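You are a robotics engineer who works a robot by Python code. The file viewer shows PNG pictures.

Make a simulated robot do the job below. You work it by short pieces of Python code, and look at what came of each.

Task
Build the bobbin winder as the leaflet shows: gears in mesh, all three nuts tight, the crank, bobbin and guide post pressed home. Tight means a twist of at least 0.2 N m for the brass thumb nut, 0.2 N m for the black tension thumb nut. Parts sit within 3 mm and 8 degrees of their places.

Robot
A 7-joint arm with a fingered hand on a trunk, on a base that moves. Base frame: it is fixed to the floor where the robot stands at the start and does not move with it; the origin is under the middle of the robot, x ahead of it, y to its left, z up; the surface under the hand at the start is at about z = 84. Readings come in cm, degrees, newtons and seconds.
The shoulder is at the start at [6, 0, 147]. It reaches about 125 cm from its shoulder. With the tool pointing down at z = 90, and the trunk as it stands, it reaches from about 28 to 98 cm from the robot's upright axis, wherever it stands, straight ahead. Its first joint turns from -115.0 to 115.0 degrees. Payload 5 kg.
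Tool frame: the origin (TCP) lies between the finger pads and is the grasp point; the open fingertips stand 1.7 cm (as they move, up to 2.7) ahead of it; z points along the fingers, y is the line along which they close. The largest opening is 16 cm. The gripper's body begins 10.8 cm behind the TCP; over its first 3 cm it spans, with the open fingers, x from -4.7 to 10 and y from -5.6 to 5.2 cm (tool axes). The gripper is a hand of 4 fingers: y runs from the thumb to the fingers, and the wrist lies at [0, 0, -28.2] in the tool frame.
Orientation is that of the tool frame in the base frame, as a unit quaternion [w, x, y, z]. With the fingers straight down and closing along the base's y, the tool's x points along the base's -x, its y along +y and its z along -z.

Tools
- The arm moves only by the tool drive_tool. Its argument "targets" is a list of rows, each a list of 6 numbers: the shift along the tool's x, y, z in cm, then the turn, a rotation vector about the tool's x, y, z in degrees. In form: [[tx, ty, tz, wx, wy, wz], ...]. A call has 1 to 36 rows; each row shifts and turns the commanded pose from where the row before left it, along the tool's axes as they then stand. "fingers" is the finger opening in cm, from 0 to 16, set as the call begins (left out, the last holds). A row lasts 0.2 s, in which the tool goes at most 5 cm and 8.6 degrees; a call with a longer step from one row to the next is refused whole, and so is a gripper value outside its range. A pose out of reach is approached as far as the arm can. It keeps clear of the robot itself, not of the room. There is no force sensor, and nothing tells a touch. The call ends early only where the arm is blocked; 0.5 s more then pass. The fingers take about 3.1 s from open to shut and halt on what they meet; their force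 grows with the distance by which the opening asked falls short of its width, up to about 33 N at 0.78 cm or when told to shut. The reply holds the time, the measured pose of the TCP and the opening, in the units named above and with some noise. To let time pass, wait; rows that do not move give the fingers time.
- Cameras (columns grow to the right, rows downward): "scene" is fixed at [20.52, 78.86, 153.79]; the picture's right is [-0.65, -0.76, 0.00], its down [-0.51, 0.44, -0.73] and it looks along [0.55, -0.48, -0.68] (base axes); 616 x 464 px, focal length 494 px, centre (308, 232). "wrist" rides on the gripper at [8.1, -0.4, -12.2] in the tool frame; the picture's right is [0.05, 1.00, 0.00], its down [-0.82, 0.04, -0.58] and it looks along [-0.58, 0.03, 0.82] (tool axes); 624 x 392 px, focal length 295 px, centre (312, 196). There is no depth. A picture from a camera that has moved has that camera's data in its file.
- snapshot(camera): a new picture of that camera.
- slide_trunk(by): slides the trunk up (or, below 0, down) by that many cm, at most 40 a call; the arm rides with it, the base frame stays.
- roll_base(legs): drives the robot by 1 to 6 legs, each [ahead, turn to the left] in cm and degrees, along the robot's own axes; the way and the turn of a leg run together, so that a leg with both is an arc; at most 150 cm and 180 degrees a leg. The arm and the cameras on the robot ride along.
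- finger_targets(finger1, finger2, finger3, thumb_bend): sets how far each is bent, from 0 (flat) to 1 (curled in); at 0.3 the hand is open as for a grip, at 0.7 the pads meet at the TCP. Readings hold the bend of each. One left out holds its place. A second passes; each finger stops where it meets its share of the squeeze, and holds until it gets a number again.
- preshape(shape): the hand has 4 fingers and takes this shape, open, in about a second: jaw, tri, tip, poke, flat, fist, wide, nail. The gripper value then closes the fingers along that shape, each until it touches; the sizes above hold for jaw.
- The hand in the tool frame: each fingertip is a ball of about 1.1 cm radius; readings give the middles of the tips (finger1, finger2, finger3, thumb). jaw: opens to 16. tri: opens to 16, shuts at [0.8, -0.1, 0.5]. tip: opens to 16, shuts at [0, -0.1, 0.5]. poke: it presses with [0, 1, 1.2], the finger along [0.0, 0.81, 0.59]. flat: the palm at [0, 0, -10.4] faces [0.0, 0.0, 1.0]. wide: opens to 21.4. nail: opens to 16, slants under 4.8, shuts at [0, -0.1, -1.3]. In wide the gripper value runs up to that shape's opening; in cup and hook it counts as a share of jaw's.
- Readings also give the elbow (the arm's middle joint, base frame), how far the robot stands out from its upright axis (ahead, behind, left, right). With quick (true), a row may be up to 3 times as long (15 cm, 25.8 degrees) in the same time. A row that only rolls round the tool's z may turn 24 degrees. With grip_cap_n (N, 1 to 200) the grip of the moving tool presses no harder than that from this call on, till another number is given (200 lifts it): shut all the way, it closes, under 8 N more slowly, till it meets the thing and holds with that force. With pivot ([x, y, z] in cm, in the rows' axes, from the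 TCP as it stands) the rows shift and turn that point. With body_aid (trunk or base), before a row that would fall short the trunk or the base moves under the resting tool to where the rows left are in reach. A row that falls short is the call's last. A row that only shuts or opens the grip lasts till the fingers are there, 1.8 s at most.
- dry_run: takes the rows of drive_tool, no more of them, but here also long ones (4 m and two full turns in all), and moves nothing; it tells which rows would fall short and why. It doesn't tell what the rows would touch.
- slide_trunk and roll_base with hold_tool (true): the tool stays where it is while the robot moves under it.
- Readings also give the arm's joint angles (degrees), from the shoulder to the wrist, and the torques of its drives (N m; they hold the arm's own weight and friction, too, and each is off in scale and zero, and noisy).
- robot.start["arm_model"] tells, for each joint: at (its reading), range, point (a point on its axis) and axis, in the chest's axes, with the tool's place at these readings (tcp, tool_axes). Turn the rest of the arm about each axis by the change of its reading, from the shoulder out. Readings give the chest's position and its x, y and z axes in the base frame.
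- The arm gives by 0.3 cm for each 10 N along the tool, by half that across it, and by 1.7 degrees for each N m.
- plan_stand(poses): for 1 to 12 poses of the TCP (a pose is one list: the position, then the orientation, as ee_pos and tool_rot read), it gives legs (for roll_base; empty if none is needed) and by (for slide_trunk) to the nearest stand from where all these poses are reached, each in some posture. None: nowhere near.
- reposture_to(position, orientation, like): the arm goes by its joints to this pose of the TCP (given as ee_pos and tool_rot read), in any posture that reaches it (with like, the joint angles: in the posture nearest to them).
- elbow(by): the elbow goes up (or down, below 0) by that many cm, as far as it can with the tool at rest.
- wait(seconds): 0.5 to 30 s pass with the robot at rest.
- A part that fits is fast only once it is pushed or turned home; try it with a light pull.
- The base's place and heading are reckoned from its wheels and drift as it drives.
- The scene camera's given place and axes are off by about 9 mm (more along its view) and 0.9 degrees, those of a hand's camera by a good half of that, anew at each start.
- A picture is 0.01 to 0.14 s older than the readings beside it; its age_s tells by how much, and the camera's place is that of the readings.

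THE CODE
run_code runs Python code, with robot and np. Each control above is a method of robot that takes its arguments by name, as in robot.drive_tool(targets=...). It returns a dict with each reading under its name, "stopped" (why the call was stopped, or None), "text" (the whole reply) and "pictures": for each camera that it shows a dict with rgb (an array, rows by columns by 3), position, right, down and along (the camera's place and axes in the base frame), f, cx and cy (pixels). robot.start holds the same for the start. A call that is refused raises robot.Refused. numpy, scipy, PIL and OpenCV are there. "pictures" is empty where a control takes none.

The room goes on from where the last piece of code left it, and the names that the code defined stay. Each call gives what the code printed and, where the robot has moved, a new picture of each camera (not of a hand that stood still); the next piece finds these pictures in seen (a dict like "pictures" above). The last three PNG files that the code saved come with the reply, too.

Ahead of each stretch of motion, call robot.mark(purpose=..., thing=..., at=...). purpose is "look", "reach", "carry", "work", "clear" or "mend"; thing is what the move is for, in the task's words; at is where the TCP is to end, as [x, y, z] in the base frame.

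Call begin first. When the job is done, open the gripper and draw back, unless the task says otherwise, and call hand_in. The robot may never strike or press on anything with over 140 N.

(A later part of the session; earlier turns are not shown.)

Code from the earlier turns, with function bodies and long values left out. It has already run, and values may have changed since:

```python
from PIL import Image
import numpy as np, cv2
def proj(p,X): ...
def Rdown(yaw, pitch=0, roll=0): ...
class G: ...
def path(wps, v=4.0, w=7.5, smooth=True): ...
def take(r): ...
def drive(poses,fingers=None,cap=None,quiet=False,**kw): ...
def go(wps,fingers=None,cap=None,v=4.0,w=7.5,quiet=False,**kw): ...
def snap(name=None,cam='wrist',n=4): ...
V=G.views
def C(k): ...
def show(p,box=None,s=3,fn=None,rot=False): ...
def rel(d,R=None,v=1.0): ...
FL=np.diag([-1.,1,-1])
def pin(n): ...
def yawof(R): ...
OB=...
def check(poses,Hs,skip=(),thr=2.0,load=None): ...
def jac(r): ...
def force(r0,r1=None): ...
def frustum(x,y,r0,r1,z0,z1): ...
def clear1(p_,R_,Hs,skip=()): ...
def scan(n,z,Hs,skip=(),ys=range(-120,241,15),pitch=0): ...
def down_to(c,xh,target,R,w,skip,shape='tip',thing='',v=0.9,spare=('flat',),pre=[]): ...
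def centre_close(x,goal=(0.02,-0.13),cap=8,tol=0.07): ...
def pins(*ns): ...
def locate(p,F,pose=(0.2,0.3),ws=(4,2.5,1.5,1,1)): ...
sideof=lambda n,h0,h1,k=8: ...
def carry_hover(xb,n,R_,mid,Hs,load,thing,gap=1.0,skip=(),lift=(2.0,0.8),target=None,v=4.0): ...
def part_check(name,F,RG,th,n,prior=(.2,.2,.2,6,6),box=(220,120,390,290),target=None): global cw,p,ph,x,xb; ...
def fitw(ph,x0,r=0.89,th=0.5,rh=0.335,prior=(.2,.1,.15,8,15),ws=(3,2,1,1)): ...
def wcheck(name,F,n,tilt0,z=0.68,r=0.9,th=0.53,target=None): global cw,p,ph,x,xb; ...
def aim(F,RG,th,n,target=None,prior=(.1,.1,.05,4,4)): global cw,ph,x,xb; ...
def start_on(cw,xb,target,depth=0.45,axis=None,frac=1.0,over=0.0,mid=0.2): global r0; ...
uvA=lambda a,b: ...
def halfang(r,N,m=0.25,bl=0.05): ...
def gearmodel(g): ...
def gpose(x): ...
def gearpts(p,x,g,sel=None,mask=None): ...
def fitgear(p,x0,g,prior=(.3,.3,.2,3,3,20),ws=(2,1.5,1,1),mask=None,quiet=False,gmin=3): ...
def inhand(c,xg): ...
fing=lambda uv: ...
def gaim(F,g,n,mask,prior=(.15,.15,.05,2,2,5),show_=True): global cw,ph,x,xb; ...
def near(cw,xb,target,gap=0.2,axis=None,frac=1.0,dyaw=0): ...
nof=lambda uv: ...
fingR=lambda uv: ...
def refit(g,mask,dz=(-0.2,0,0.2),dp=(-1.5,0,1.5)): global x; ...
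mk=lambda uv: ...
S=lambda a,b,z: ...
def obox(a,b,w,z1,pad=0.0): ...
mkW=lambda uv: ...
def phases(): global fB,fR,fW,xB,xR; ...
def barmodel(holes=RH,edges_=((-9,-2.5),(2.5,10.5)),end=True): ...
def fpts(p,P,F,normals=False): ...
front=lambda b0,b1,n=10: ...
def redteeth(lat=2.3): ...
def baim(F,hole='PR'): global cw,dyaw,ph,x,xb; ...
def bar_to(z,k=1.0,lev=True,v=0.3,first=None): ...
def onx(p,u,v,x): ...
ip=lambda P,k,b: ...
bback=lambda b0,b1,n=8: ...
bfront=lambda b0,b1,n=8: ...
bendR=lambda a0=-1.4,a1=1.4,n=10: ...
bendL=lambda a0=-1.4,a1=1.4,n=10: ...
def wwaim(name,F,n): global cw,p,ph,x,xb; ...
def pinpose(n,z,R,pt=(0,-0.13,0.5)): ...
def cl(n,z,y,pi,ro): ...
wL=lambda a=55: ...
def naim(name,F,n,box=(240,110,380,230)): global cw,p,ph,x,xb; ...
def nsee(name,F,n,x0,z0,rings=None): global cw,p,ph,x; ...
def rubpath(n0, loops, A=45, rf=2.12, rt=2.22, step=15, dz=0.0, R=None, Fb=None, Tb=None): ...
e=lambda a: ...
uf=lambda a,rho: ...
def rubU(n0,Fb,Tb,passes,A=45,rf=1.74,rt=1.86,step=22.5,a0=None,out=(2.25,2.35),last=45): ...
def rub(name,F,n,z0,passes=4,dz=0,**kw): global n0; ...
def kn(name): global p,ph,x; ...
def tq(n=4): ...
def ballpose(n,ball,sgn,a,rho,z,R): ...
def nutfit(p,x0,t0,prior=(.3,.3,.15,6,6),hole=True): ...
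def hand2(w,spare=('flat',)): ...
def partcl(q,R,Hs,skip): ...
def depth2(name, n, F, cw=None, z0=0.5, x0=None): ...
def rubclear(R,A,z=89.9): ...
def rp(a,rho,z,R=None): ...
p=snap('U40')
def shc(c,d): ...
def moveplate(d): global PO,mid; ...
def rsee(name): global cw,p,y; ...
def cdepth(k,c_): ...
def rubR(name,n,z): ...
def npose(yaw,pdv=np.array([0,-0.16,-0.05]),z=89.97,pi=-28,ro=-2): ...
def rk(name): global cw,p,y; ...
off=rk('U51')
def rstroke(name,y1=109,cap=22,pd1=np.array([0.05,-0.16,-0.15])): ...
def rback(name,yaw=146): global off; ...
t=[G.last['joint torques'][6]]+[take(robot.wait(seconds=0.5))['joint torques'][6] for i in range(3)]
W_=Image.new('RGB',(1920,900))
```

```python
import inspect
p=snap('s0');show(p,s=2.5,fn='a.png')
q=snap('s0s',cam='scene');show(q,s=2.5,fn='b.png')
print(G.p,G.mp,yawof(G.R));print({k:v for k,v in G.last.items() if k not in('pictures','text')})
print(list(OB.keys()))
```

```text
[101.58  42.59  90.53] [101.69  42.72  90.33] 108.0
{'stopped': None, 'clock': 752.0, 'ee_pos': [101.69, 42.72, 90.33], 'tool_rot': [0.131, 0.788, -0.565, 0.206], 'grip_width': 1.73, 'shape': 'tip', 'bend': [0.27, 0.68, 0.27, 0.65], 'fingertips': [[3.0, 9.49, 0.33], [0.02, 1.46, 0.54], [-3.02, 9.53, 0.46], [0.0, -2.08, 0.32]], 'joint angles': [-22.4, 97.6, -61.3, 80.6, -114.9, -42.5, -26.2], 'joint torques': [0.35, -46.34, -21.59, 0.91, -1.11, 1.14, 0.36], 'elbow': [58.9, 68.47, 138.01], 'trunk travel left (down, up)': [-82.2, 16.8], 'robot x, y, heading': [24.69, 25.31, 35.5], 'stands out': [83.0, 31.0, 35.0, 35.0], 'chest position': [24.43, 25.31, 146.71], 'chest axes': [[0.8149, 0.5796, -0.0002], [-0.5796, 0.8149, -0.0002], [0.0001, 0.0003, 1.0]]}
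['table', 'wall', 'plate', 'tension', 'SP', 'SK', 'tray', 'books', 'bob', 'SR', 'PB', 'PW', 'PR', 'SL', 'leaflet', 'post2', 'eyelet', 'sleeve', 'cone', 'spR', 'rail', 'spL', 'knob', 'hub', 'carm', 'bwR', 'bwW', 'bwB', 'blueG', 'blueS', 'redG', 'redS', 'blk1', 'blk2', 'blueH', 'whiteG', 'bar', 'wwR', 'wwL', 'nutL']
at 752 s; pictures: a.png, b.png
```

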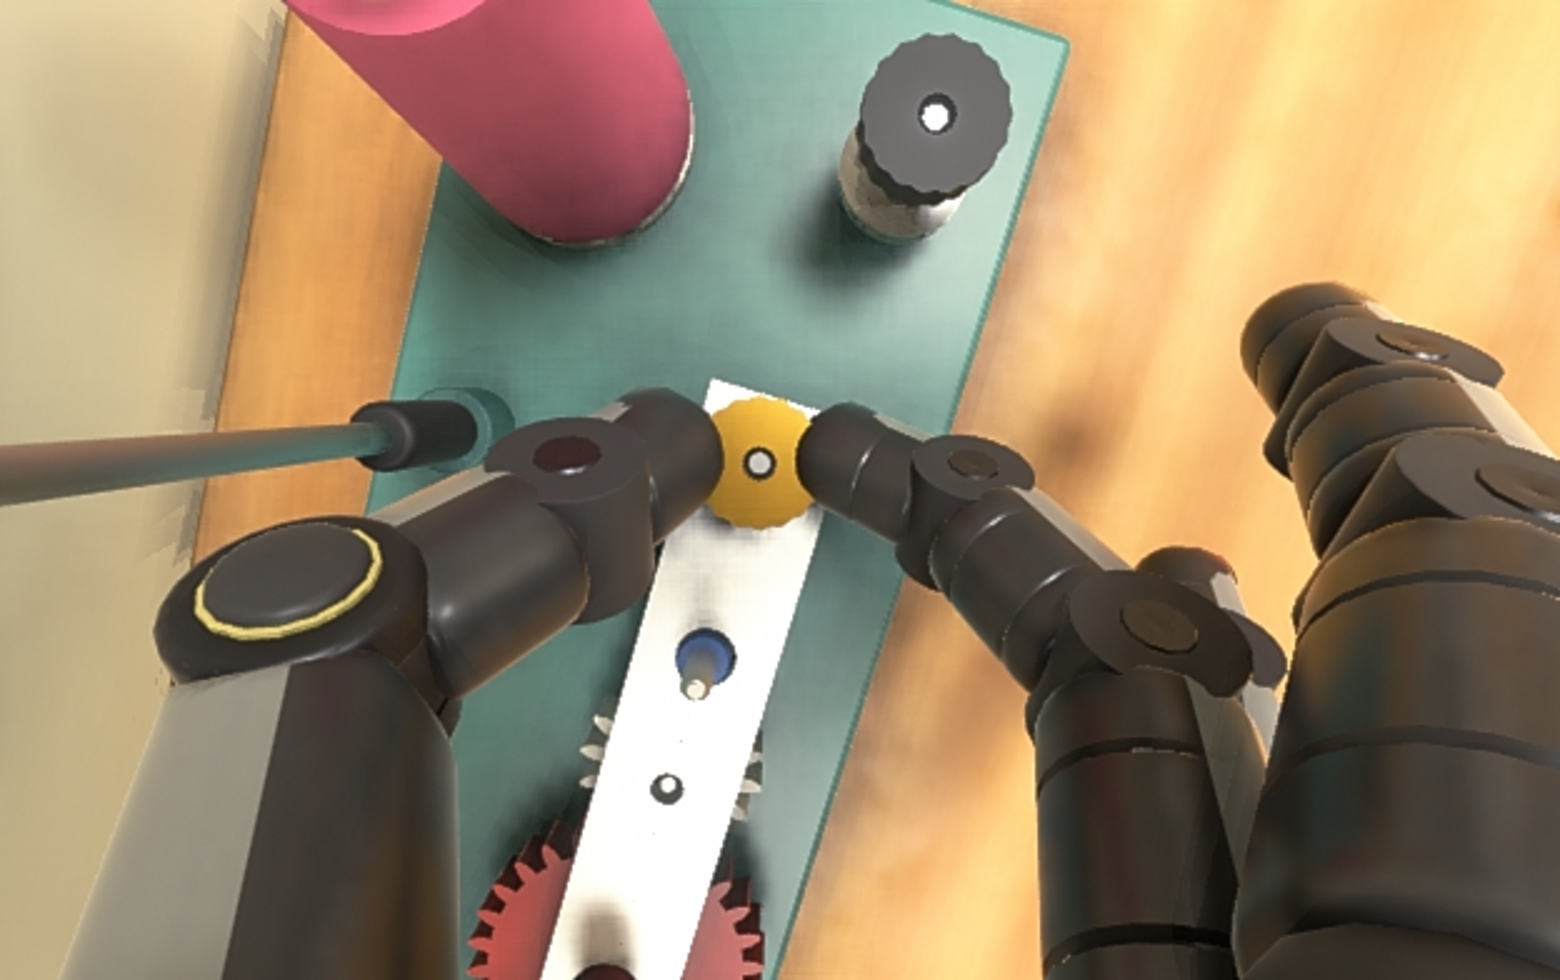

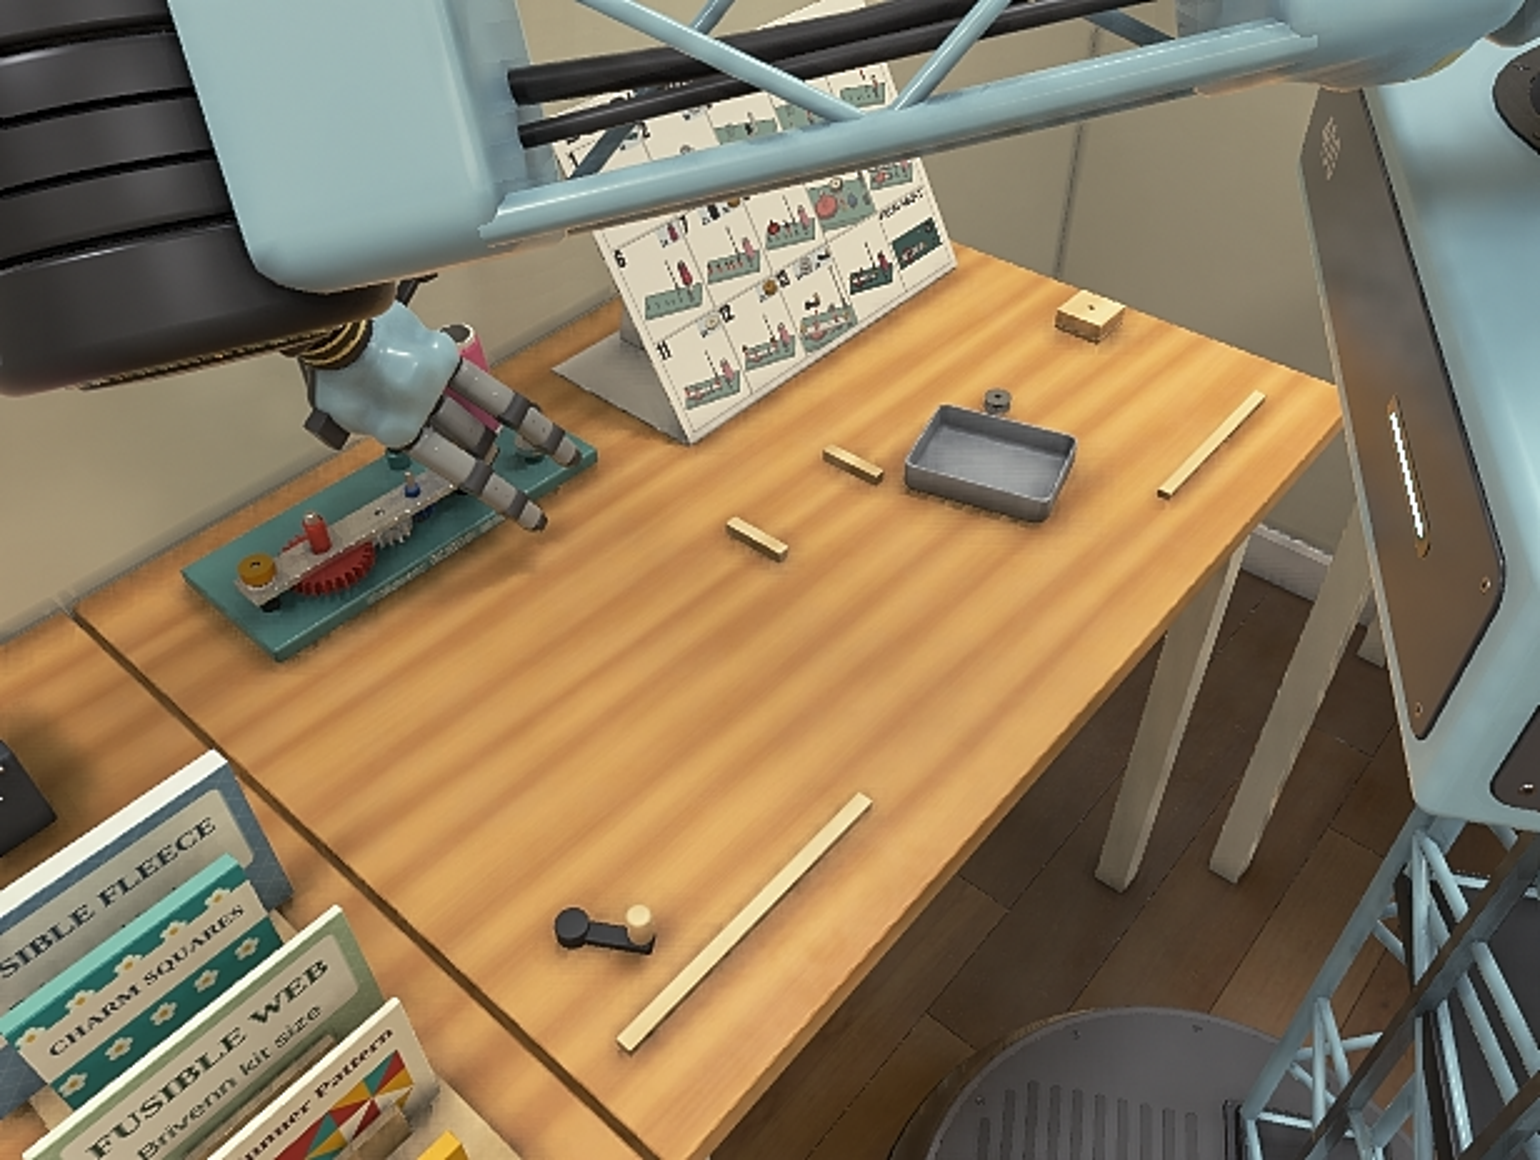

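```python
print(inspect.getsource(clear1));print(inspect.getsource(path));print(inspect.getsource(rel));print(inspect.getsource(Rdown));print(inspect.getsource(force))
for pi in(-10,-15,-20,-28):
    print(pi,[ (y,round(cl('SR',89.8,y,pi,-2),1)) for y in range(104,156,4)])
print(FL)
Hc2=hand2(2.2,('relax',))
for pi in(-15,-20,-28):
  print(pi,[(y,round(float((OB['bar'](pinpose('SR',89.8,Rdown(y,pi,-2))+Hc2['pinch'][:,:3]@Rdown(y,pi,-2).T)-Hc2['pinch'][:,3]).min()),2)) for y in range(108,150,6)])
```

```text
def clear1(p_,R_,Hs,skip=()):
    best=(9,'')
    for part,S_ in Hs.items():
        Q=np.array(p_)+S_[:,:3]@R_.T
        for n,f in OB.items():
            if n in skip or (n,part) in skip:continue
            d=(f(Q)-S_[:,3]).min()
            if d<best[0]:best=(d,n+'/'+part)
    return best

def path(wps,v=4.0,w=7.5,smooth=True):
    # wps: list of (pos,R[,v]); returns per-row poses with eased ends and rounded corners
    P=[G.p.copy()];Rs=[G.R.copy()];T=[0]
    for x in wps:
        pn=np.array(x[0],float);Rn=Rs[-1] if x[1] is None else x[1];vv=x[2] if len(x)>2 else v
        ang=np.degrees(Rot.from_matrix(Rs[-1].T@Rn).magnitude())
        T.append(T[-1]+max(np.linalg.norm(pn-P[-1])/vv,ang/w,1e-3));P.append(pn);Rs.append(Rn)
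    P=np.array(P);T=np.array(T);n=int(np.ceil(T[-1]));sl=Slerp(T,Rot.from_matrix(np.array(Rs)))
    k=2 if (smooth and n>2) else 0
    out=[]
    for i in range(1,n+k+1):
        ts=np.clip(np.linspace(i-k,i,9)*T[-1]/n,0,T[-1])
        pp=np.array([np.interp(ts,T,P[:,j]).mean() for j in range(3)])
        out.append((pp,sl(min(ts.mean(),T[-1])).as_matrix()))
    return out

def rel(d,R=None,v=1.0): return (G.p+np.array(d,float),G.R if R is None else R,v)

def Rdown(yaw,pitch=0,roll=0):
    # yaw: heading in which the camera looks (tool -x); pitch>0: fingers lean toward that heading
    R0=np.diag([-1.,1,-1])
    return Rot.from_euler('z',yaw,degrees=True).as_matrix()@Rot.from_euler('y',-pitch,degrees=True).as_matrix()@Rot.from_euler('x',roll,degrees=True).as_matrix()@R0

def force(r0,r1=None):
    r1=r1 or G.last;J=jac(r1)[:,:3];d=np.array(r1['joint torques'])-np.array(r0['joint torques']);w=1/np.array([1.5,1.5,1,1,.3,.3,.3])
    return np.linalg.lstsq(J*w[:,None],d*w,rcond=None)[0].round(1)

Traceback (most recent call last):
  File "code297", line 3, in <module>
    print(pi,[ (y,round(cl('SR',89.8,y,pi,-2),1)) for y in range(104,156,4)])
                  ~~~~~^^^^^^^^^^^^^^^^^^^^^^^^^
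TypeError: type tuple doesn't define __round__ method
at 752 s; pictures: none, as the robot has not moved
```

```python
for pi in(-10,-15,-20,-28):
    print(pi,[ (y,'%.1f %s'%cl('SR',89.8,y,pi,-2)) for y in range(104,156,6)])
print(FL)
Hc2=hand2(2.2,('relax',))
for pi in(-15,-20,-28):
  print(pi,[(y,round(float((OB['bar'](pinpose('SR',89.8,Rdown(y,pi,-2))+Hc2['pinch'][:,:3]@Rdown(y,pi,-2).T)-Hc2['pinch'][:,3]).min()),2)) for y in range(108,150,6)])
show(V['s0'] if 's0' in V else G.views['s0'],box=(240,130,380,240),s=10,fn='a.png')
```

```text
-10 [(104, '-0.9 post2/pinch'), (110, '-0.4 post2/pinch'), (116, '0.1 post2/pinch'), (122, '0.8 post2/pinch'), (128, '1.3 eyelet/body'), (134, '1.5 eyelet/body'), (140, '1.3 tension/spare'), (146, '0.8 tension/spare'), (152, '0.5 tension/spare')]
-15 [(104, '-0.6 post2/pinch'), (110, '-0.0 post2/pinch'), (116, '0.6 post2/pinch'), (122, '1.3 post2/pinch'), (128, '1.9 post2/pinch'), (134, '1.7 blueS/pinch'), (140, '1.3 blueS/pinch'), (146, '1.0 tension/spare'), (152, '0.6 tension/spare')]
-20 [(104, '-0.2 post2/pinch'), (110, '0.4 post2/pinch'), (116, '1.1 post2/pinch'), (122, '1.7 post2/pinch'), (128, '1.9 blueS/pinch'), (134, '1.5 blueS/pinch'), (140, '1.2 blueS/pinch'), (146, '0.8 blueS/pinch'), (152, '0.5 blueS/pinch')]
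-28 [(104, '0.4 post2/pinch'), (110, '1.1 post2/pinch'), (116, '1.6 sleeve/pinch'), (122, '1.9 sleeve/pinch'), (128, '1.6 blueS/pinch'), (134, '1.2 blueS/pinch'), (140, '0.9 blueS/pinch'), (146, '0.6 blueS/pinch'), (152, '0.3 blueS/pinch')]
[[-1.  0.  0.]
 [ 0.  1.  0.]
 [ 0.  0. -1.]]
-15 [(108, 0.22), (114, 0.19), (120, 0.16), (126, 0.14), (132, 0.12), (138, 0.11), (144, 0.14)]
-20 [(108, 0.22), (114, 0.19), (120, 0.17), (126, 0.14), (132, 0.12), (138, 0.12), (144, 0.14)]
-28 [(108, 0.23), (114, 0.2), (120, 0.17), (126, 0.15), (132, 0.13), (138, 0.13), (144, 0.16)]
at 752 s; pictures: a.png
```

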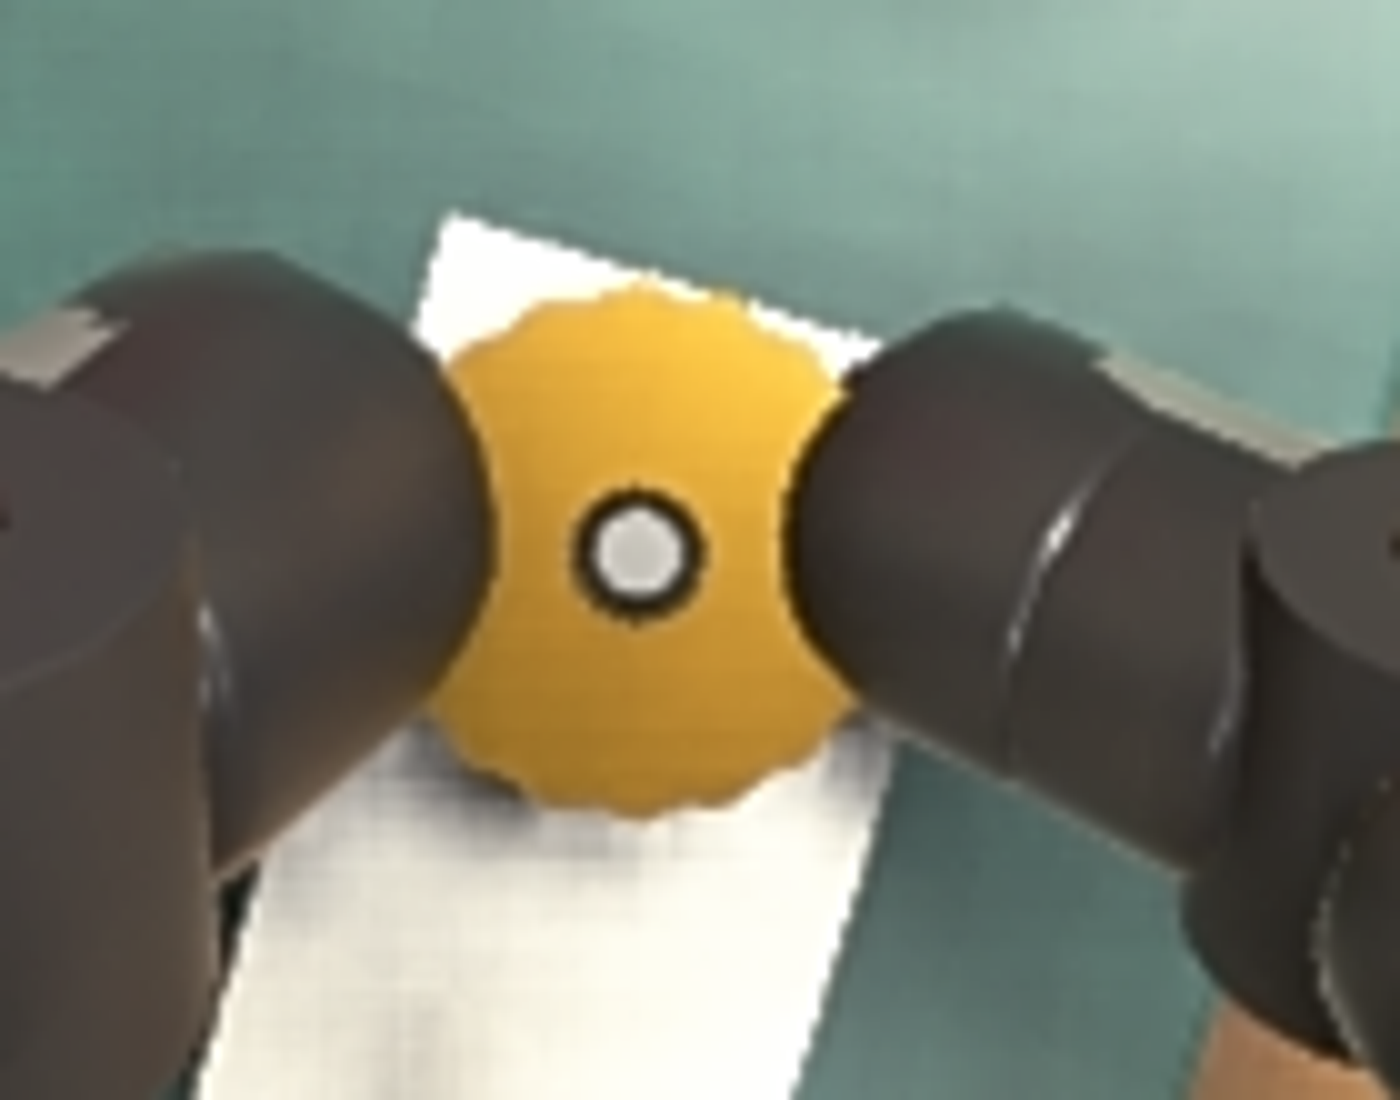

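```python
robot.mark(purpose='work',thing='right brass thumb nut',at=[101.7,42.7,90.2])
PI=-19;ZP=89.8
drive([(G.p.copy(),G.R.copy())],fingers=3.1,quiet=True);r_open=G.last
y0=108;y1=142;n=5
ps=[npose(y0+(y1-y0)*f,np.array([0.17,-0.05,-0.2]),z=89.92+(ZP-89.92)*f,pi=-28+(PI+28)*f) for f in np.arange(1,n+1)/n]
check(ps,hand2(3.1,('flat','relax')),skip=('SR',),thr=1.2)
drive(ps,quiet=True);off=rk('n5');print(force(r_open),r_open['joint torques'])
show(G.views['n5'],box=(200,90,420,280),s=6,fn='a.png')
```

```text
clear: bar/pinch 0.4@4, wwR/pinch 0.8@4, blueS/pinch 1.2@4 of 5
n5 t 755.0 yaw 142 nut top from pinch [0.06 0.1  0.33] phase 15.2 (0.23) pdev [ 0.28 -0.02 -0.13] shift [ 0.07 -0.07  0.07] tq7 0.2 tips [-0.01, 2.65, 0.54] [-0.05, -2.85, 0.43]
[ 6.6  3.3 -9.2] [-1.34, -44.47, -18.81, -1.05, -0.93, 0.02, 0.12]
at 755 s; pictures: scene, wrist, a.png
```

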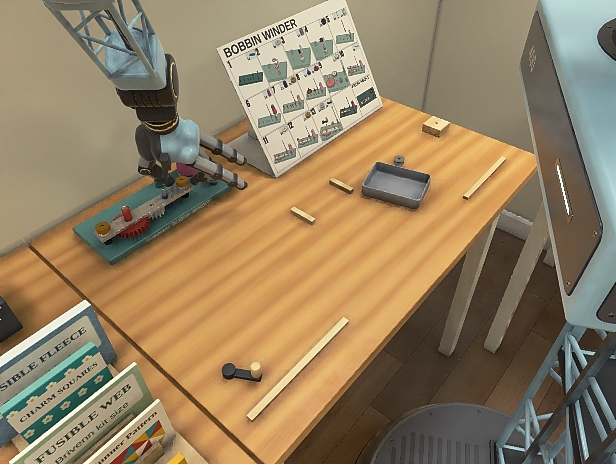

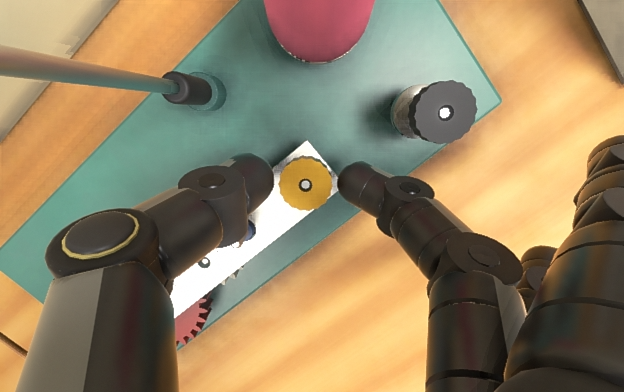

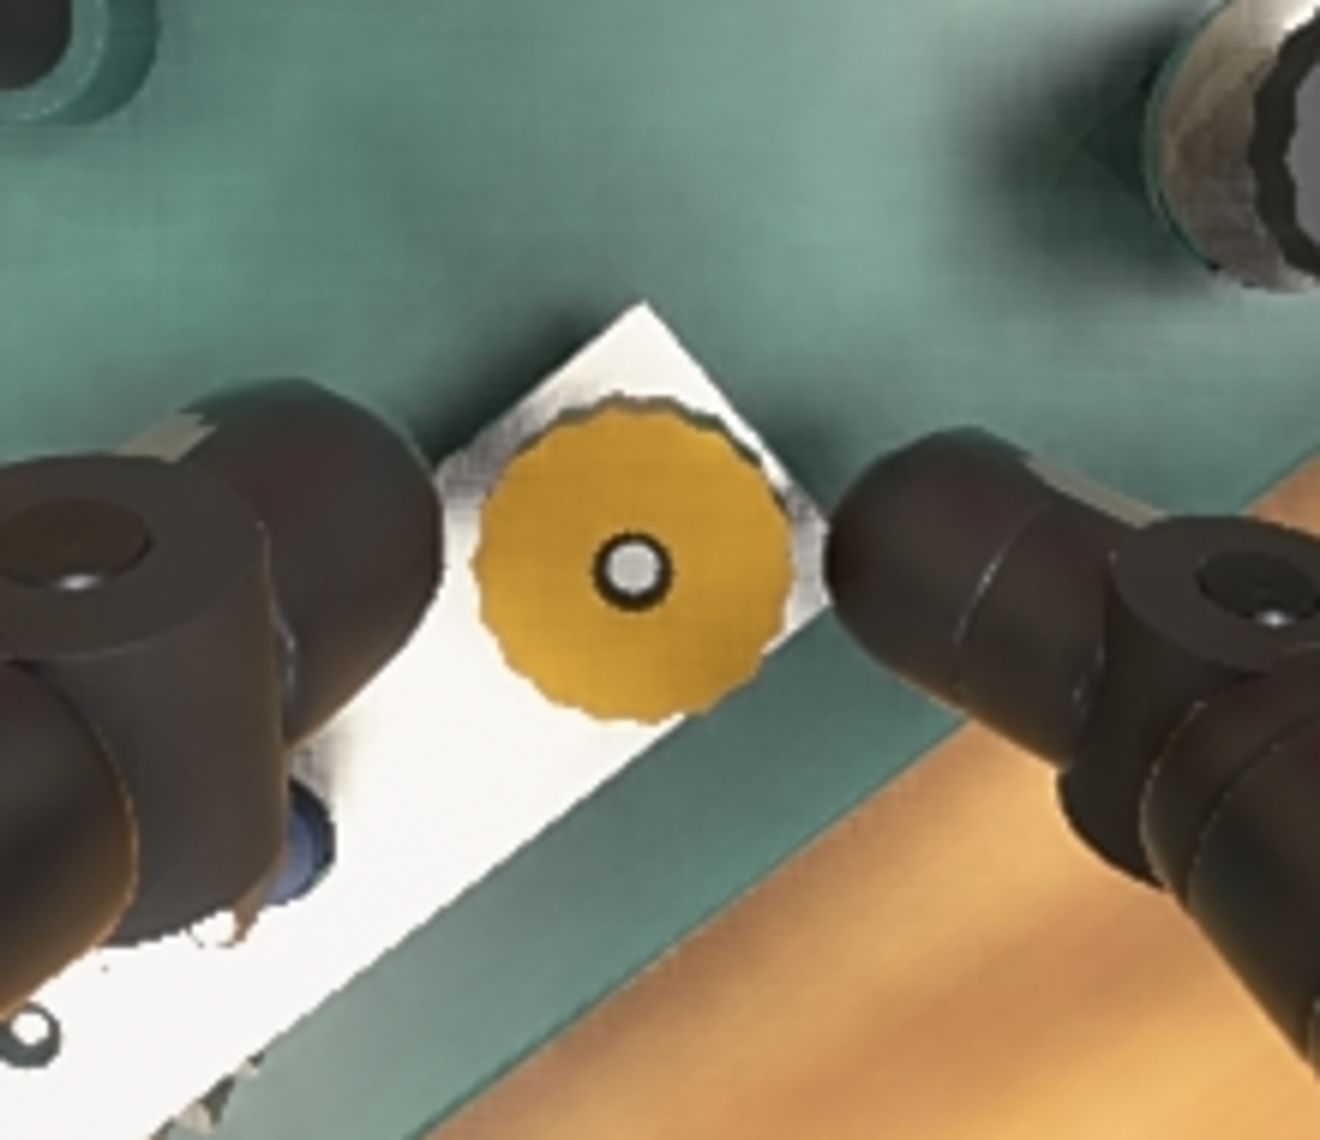

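```python
d=Rdown(yawof(G.R))@FL@np.r_[off[:2]*0.7,0]+[0,0,-0.12]
go([rel(d,v=np.linalg.norm(d)/1.9)],quiet=True)
drive([(G.p.copy(),G.R.copy())],fingers=0,cap=22,quiet=True);o=rk('n5a');print(G.last['grip_width'])
y0=yawof(G.R);y1=116;pd0=np.r_[pin('SR')[:2],ZP]-G.R@np.array([0,-0.16,0.5])-G.p;pd1=np.array([0.18,0.0,0.0]);print(pd0)
n=4
ps=[npose(y0+(y1-y0)*f,pd0+(pd1-pd0)*f*0.7,z=ZP,pi=PI) for f in np.arange(1,n+1)/n]
check(ps,hand2(2.2,('relax',)),skip=('SR',),thr=1.2)
drive(ps,quiet=True);o=rk('n5b');print(G.last['grip_width']);tq(5)
show(G.views['n5b'],box=(200,90,420,280),s=6,fn='a.png')
```

```text
n5a t 757.2 yaw 142 nut top from pinch [ 0.21 -0.06  0.41] phase 13.4 (0.10) pdev [ 0.38 -0.18 -0.09] shift [ 0.15 -0.01  0.03] tq7 0.16 tips [0.03, 1.53, 0.38] [0.0, -2.09, 0.31]
1.94
[ 0.25 -0.02 -0.08]
clear: bar/pinch 0.2@0, wwR/pinch 0.3@3 of 4
n5b t 759.0 yaw 116 nut top from pinch [0.06 0.   0.45] phase 12.6 (0.24) pdev [ 0.23 -0.05 -0.07] shift [0.13 0.04 0.02] tq7 0.31 tips [-0.01, 1.52, 0.54] [-0.07, -2.06, 0.27]
1.79
[0.31, 0.26, 0.28, 0.32, 0.33, 0.32] net 0.19
at 762 s; pictures: scene, wrist, a.png
```

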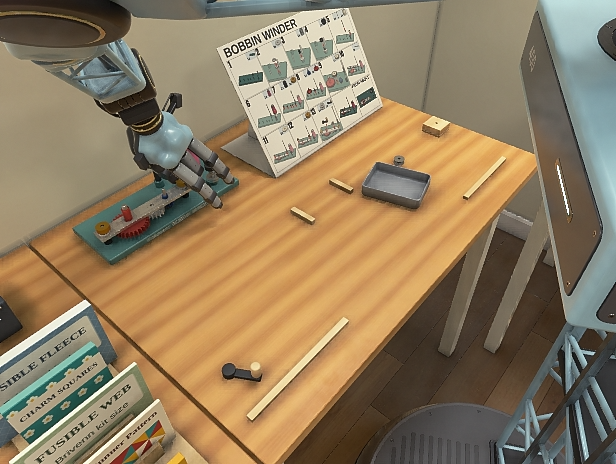

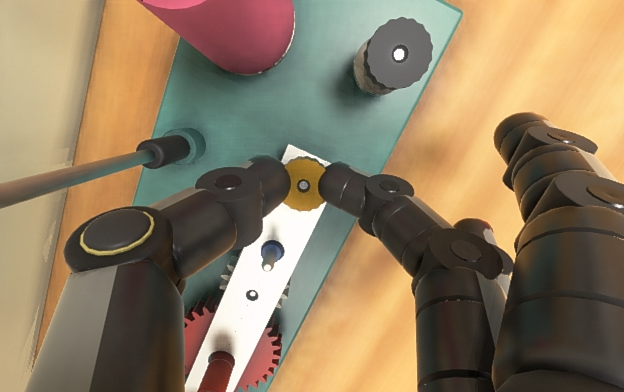

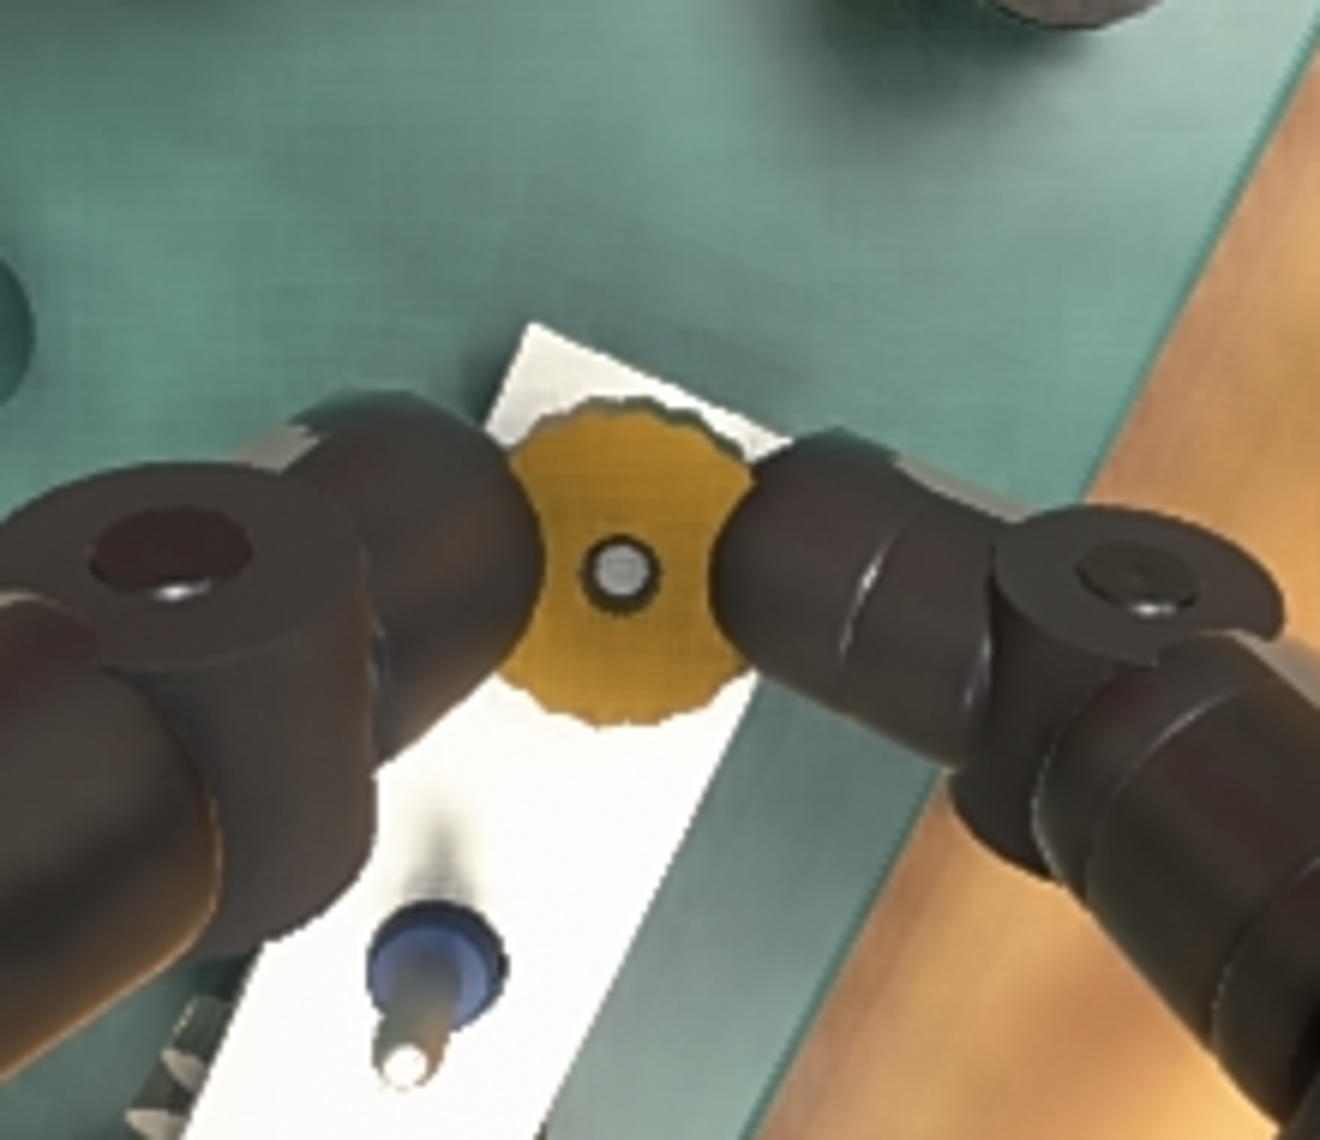

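```python
tiles=[]
for k in list(G.views.keys())[-80:]:
    p=G.views[k]
    if p['rgb'].shape[0]==464: continue
    try:c=C(p)
    except Exception as e: continue
    X=np.r_[pin('SL')[:2],89.6];uv=proj(c,X);d=X-c['position']
    if d@c['along']>0 and 20<uv[0]<600 and 20<uv[1]<370:
        el=np.degrees(np.arcsin(-d[2]/np.linalg.norm(d)))
        if el<62:print(k,uv.round(),'el %.0f d %.0f'%(el,np.linalg.norm(d)));tiles.append((k,uv))
tiles=tiles[:12]
W=Image.new('RGB',(1600,1200))
for i,(k,uv) in enumerate(tiles):
    u,v=int(uv[0]),int(uv[1]);W.paste(show(G.views[k],box=(u-25,v-25,u+25,v+25),s=8),(400*(i%4),400*(i//4)))
W.save('a.png')
W=Image.new('RGB',(1800,1200))
for i,k in enumerate(['U52a','U52b','U53a','U53b','U54a','U54b','U55a','U55b','n5a','n5b','n5','U55o']):
    W.paste(show(G.views[k],box=(260,145,350,225),s=5),(450*(i%4),400*(i//4)));r=G.views[k]['read'];print(k,r['grip_width'],r['fingertips'][1],r['fingertips'][3],r['joint torques'][6],r['ee_pos'])
W.save('b.png')
```

```text
N24 [299. 188.] el 56 d 15
N25 [298. 184.] el 57 d 15
N26 [299. 192.] el 55 d 14
N27 [299. 197.] el 54 d 13
U4 [297. 170.] el 59 d 17
U5 [300. 164.] el 60 d 16
U6 [298. 168.] el 60 d 16
U7 [299. 173.] el 59 d 15
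U8 [304. 180.] el 58 d 15
U9 [300. 182.] el 57 d 15
U10 [304. 183.] el 57 d 15
U11 [321. 175.] el 59 d 15
U12 [302. 180.] el 58 d 15
U13 [300. 183.] el 57 d 15
U14 [305. 183.] el 57 d 15
U15 [302. 186.] el 57 d 15
U16 [300. 180.] el 57 d 15
U17 [301. 184.] el 57 d 15
U18 [301. 185.] el 57 d 15
U19 [306. 182.] el 57 d 15
U20 [301. 182.] el 57 d 15
U21 [306. 183.] el 57 d 15
U22 [312. 184.] el 57 d 15
U29 [477. 229.] el 18 d 24
U30 [496. 252.] el 14 d 23
U31 [501. 258.] el 14 d 22
U32 [457. 302.] el 8 d 26
U36 [121. 336.] el 33 d 28
U37 [118. 341.] el 33 d 28
U38 [112. 346.] el 32 d 28
n5 [ 76. 370.] el 34 d 26
U52a 2.17 [-0.01, 1.89, 0.66] [0.0, -2.37, 0.39] 0.18 [101.65, 42.67, 90.41]
U52b 2.07 [-0.01, 1.89, 0.66] [-0.03, -2.24, 0.23] 0.24 [101.77, 42.89, 90.35]
U53a 1.83 [0.01, 1.44, 0.48] [0.01, -2.01, 0.27] 0.07 [101.63, 42.67, 90.34]
U53b 1.7 [0.01, 1.61, 0.63] [0.01, -2.01, 0.27] 0.31 [101.77, 42.74, 90.46]
U54a 2.2 [0.02, 2.05, 0.48] [0.01, -2.25, 0.4] 0.11 [101.66, 42.68, 90.44]
U54b 2.17 [0.05, 1.98, 0.61] [0.01, -2.25, 0.4] 0.28 [101.76, 42.91, 90.48]
U55a 2.1 [0.0, 1.86, 0.62] [0.01, -2.39, 0.43] 0.08 [101.66, 42.44, 90.32]
U55b 1.73 [0.02, 1.46, 0.54] [0.0, -2.08, 0.32] 0.36 [101.68, 42.73, 90.33]
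n5a 1.94 [0.03, 1.53, 0.38] [0.0, -2.09, 0.31] 0.16 [101.92, 42.42, 90.24]
n5b 1.79 [-0.01, 1.52, 0.54] [-0.07, -2.06, 0.27] 0.31 [101.64, 42.69, 90.26]
n5 3.03 [-0.01, 2.65, 0.54] [-0.05, -2.85, 0.43] 0.2 [101.84, 42.71, 90.42]
U55o 3.23 [0.05, 2.56, 0.56] [0.0, -2.73, 0.36] 0.13 [101.67, 42.75, 90.5]
at 762 s; pictures: a.png, b.png
```

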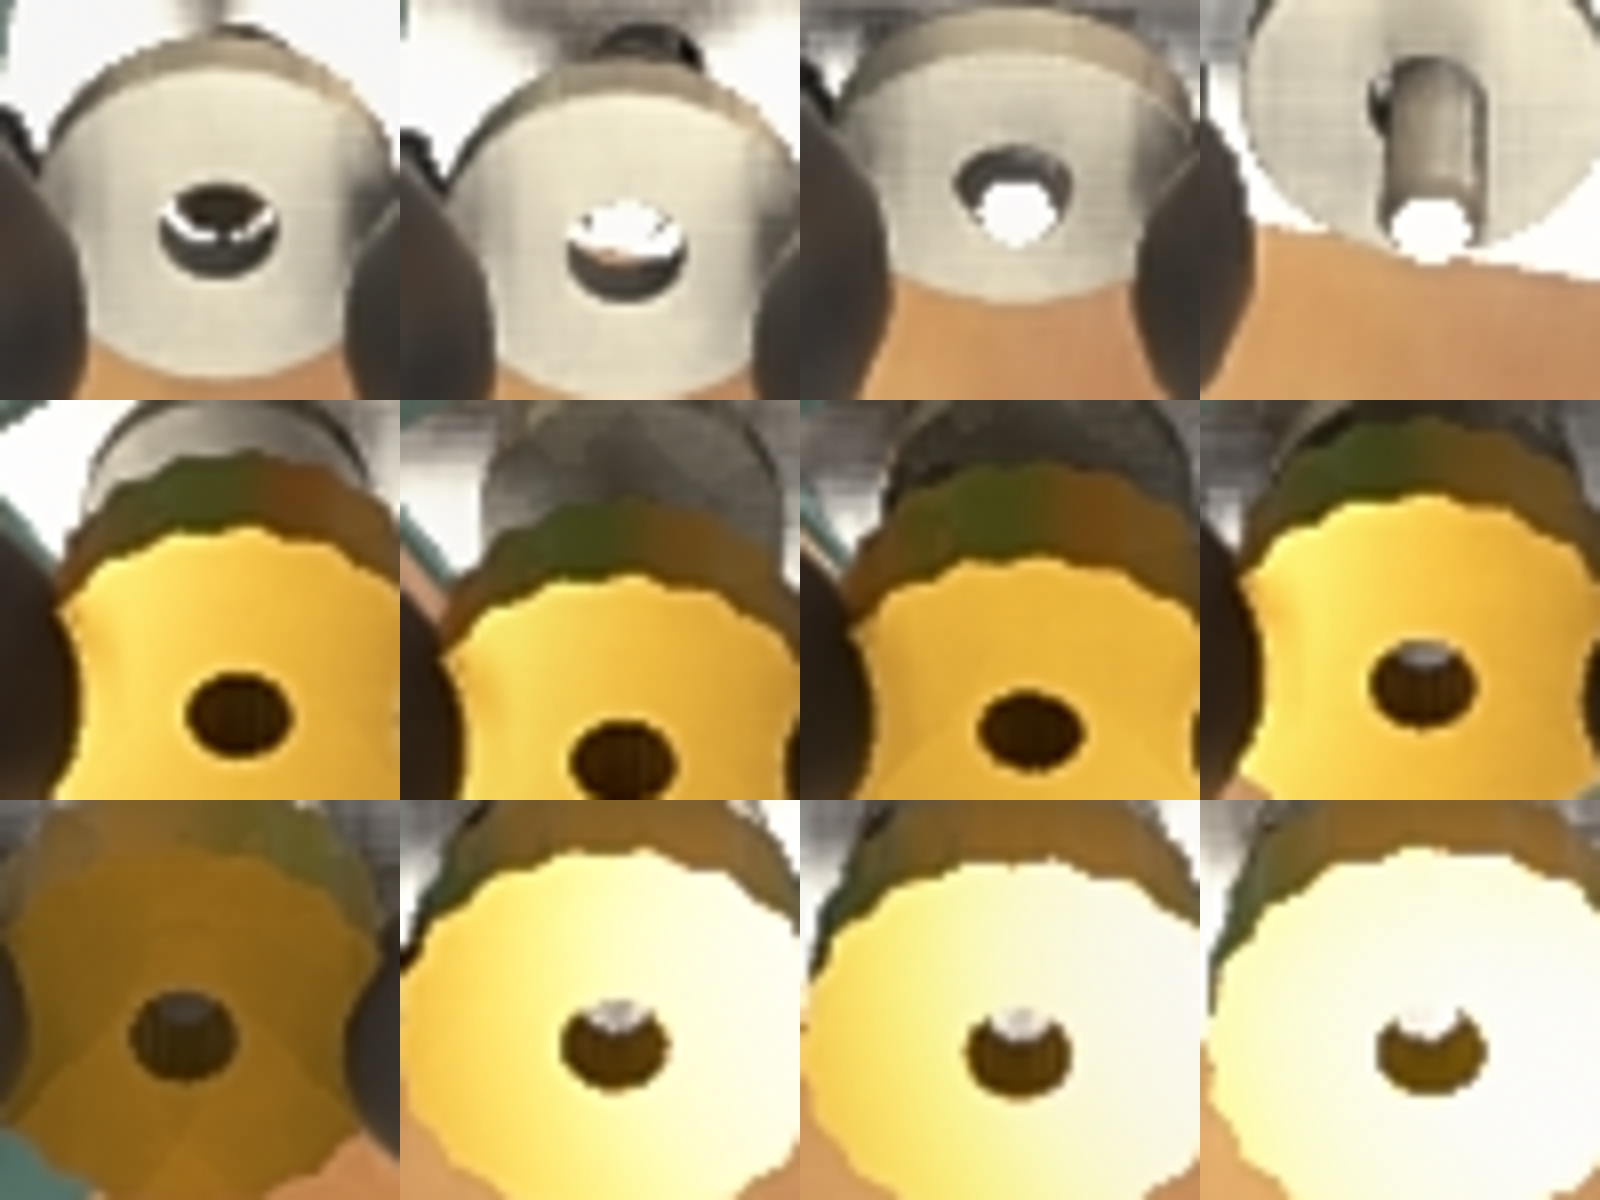

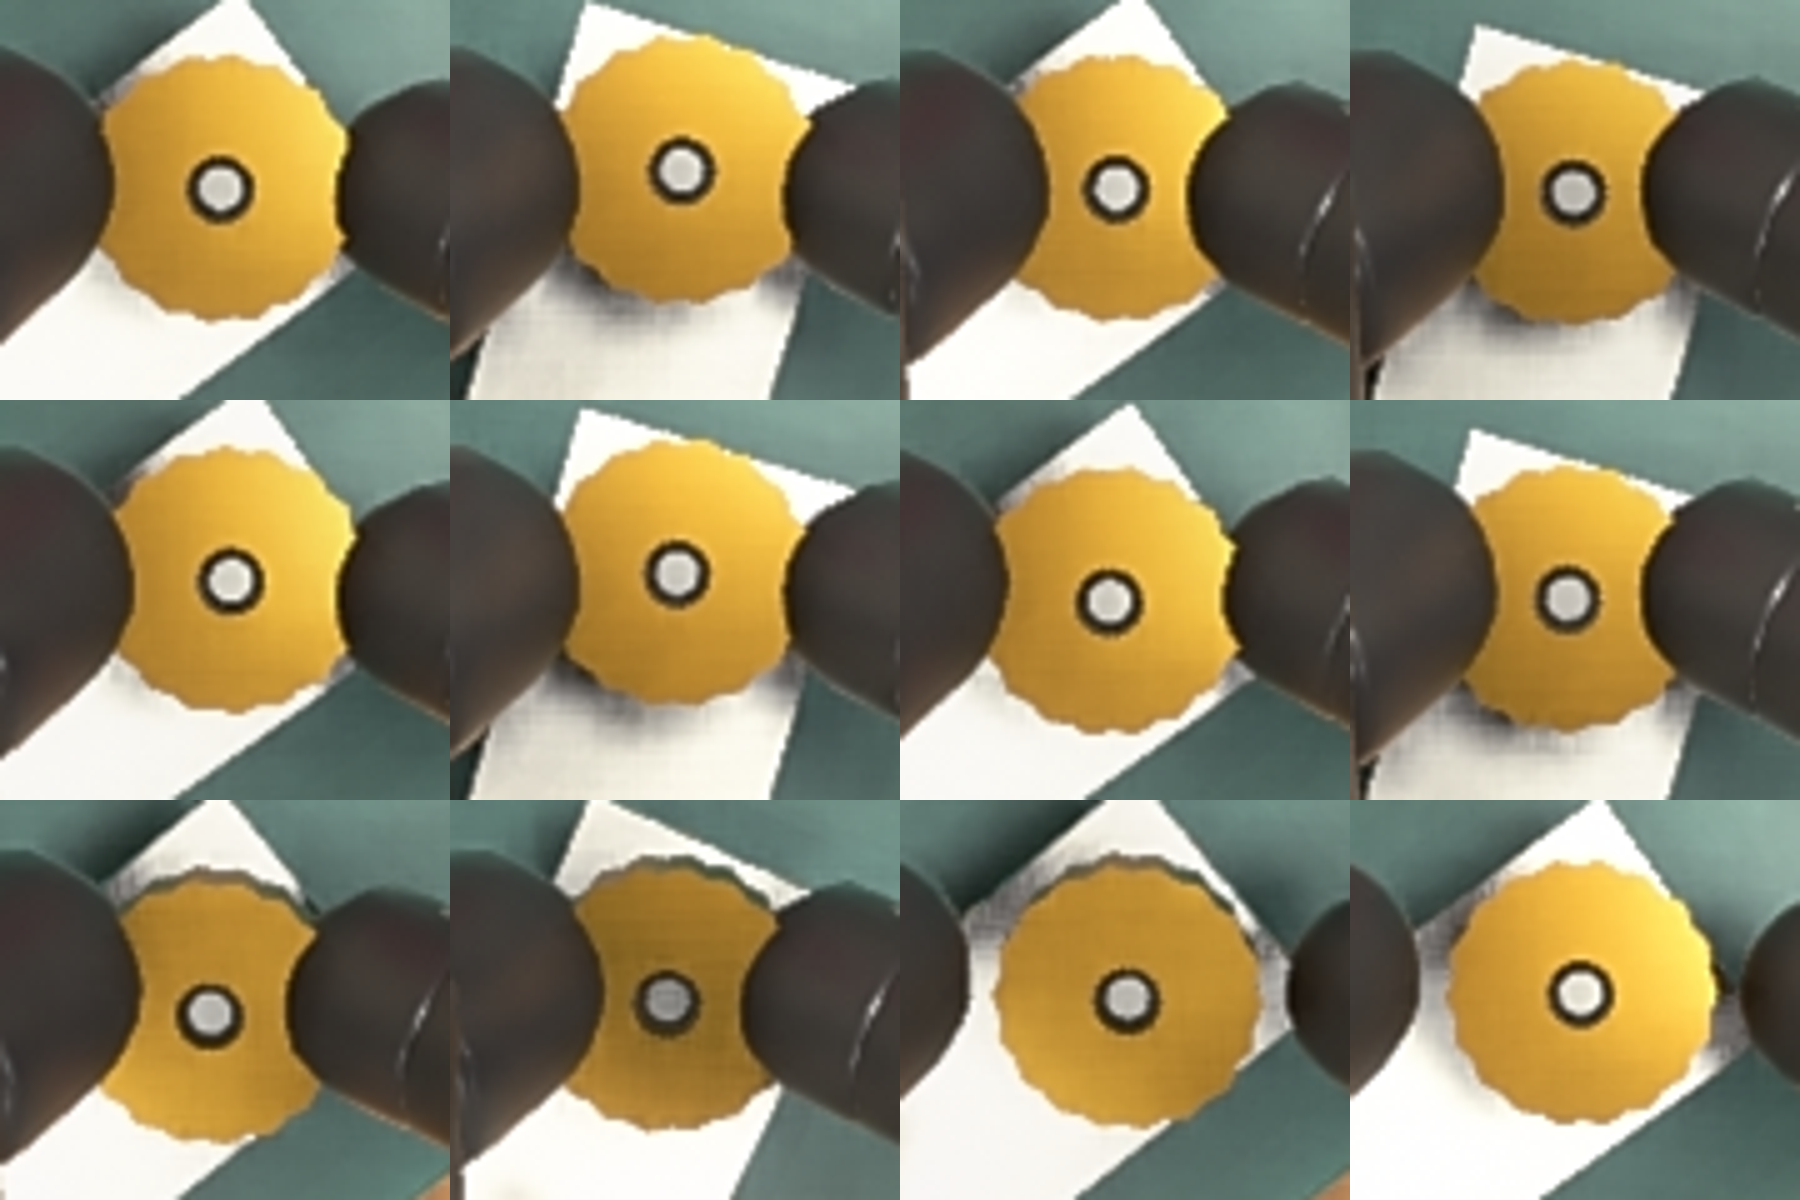

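```python
drive([(G.p.copy(),G.R.copy())],fingers=3.1,quiet=True);tq(5);o=rk('n5c')
print(G.last['joint angles'])
```

```text
[-0.02, -0.01, 0.12, 0.04, -0.01, 0.13] net -0.07
n5c t 765.6 yaw 116 nut top from pinch [0.1  0.03 0.46] phase 10.2 (0.20) pdev [ 0.27 -0.07 -0.09] shift [ 0.08 -0.09 -0.  ] tq7 0.13 tips [0.02, 2.52, 0.58] [-0.02, -2.73, 0.43]
[-16.4, 89.8, -52.8, 84.4, -109.4, -36.8, -46.5]
at 766 s; pictures: scene, wrist
```

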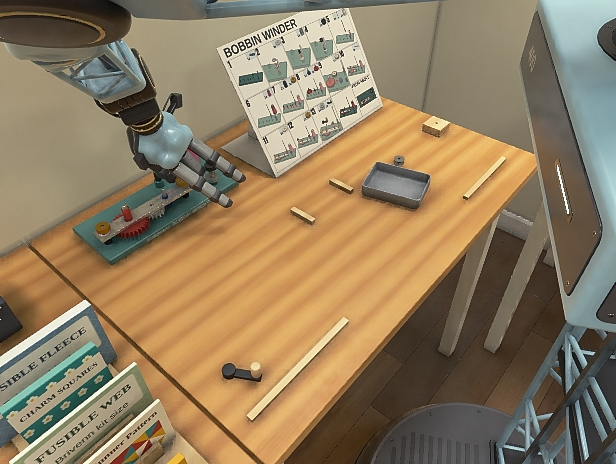

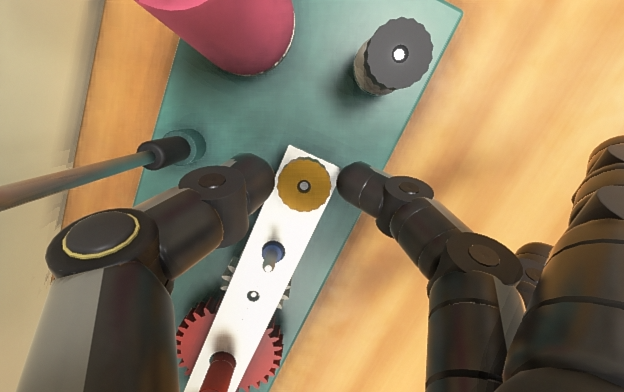

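```python
robot.mark(purpose='work',thing='right brass thumb nut',at=[101.7,42.7,90.2])
y0=116;y1=146;n=4
ps=[npose(y0+(y1-y0)*f,np.array([0.27,-0.07,-0.1]),z=89.78,pi=PI) for f in np.arange(1,n+1)/n]
check(ps,hand2(3.1,('flat','relax')),skip=('SR',),thr=1.2)
drive(ps,quiet=True);off=rk('n6')
d=Rdown(yawof(G.R))@FL@np.r_[off[:2]*0.7,0];print(d)
if np.linalg.norm(d)>0.12:go([rel(d,v=np.linalg.norm(d)/1.9)],quiet=True)
drive([(G.p.copy(),G.R.copy())],fingers=0,cap=25,quiet=True);o=rk('n6a');print(G.last['grip_width'])
```

```text
clear: bar/pinch 0.3@3, wwR/pinch 0.6@0, blueS/pinch 0.8@3, tension/spare 1.2@3 of 4
n6 t 766.9 yaw 146 nut top from pinch [ 0.06 -0.04  0.4 ] phase 12.8 (0.14) pdev [ 0.3  -0.12 -0.08] shift [0.06 0.03 0.04] tq7 0.1 tips [0.02, 2.52, 0.58] [-0.02, -2.73, 0.43]
[-0.02  0.04  0.  ]
n6a t 768.0 yaw 146 nut top from pinch [ 0.11 -0.1   0.42] phase 10.0 (0.19) pdev [ 0.31 -0.21 -0.1 ] shift [ 0.09 -0.01  0.08] tq7 0.11 tips [0.05, 1.58, 0.38] [-0.05, -2.28, 0.34]
2.17
at 768 s; pictures: scene, wrist
```

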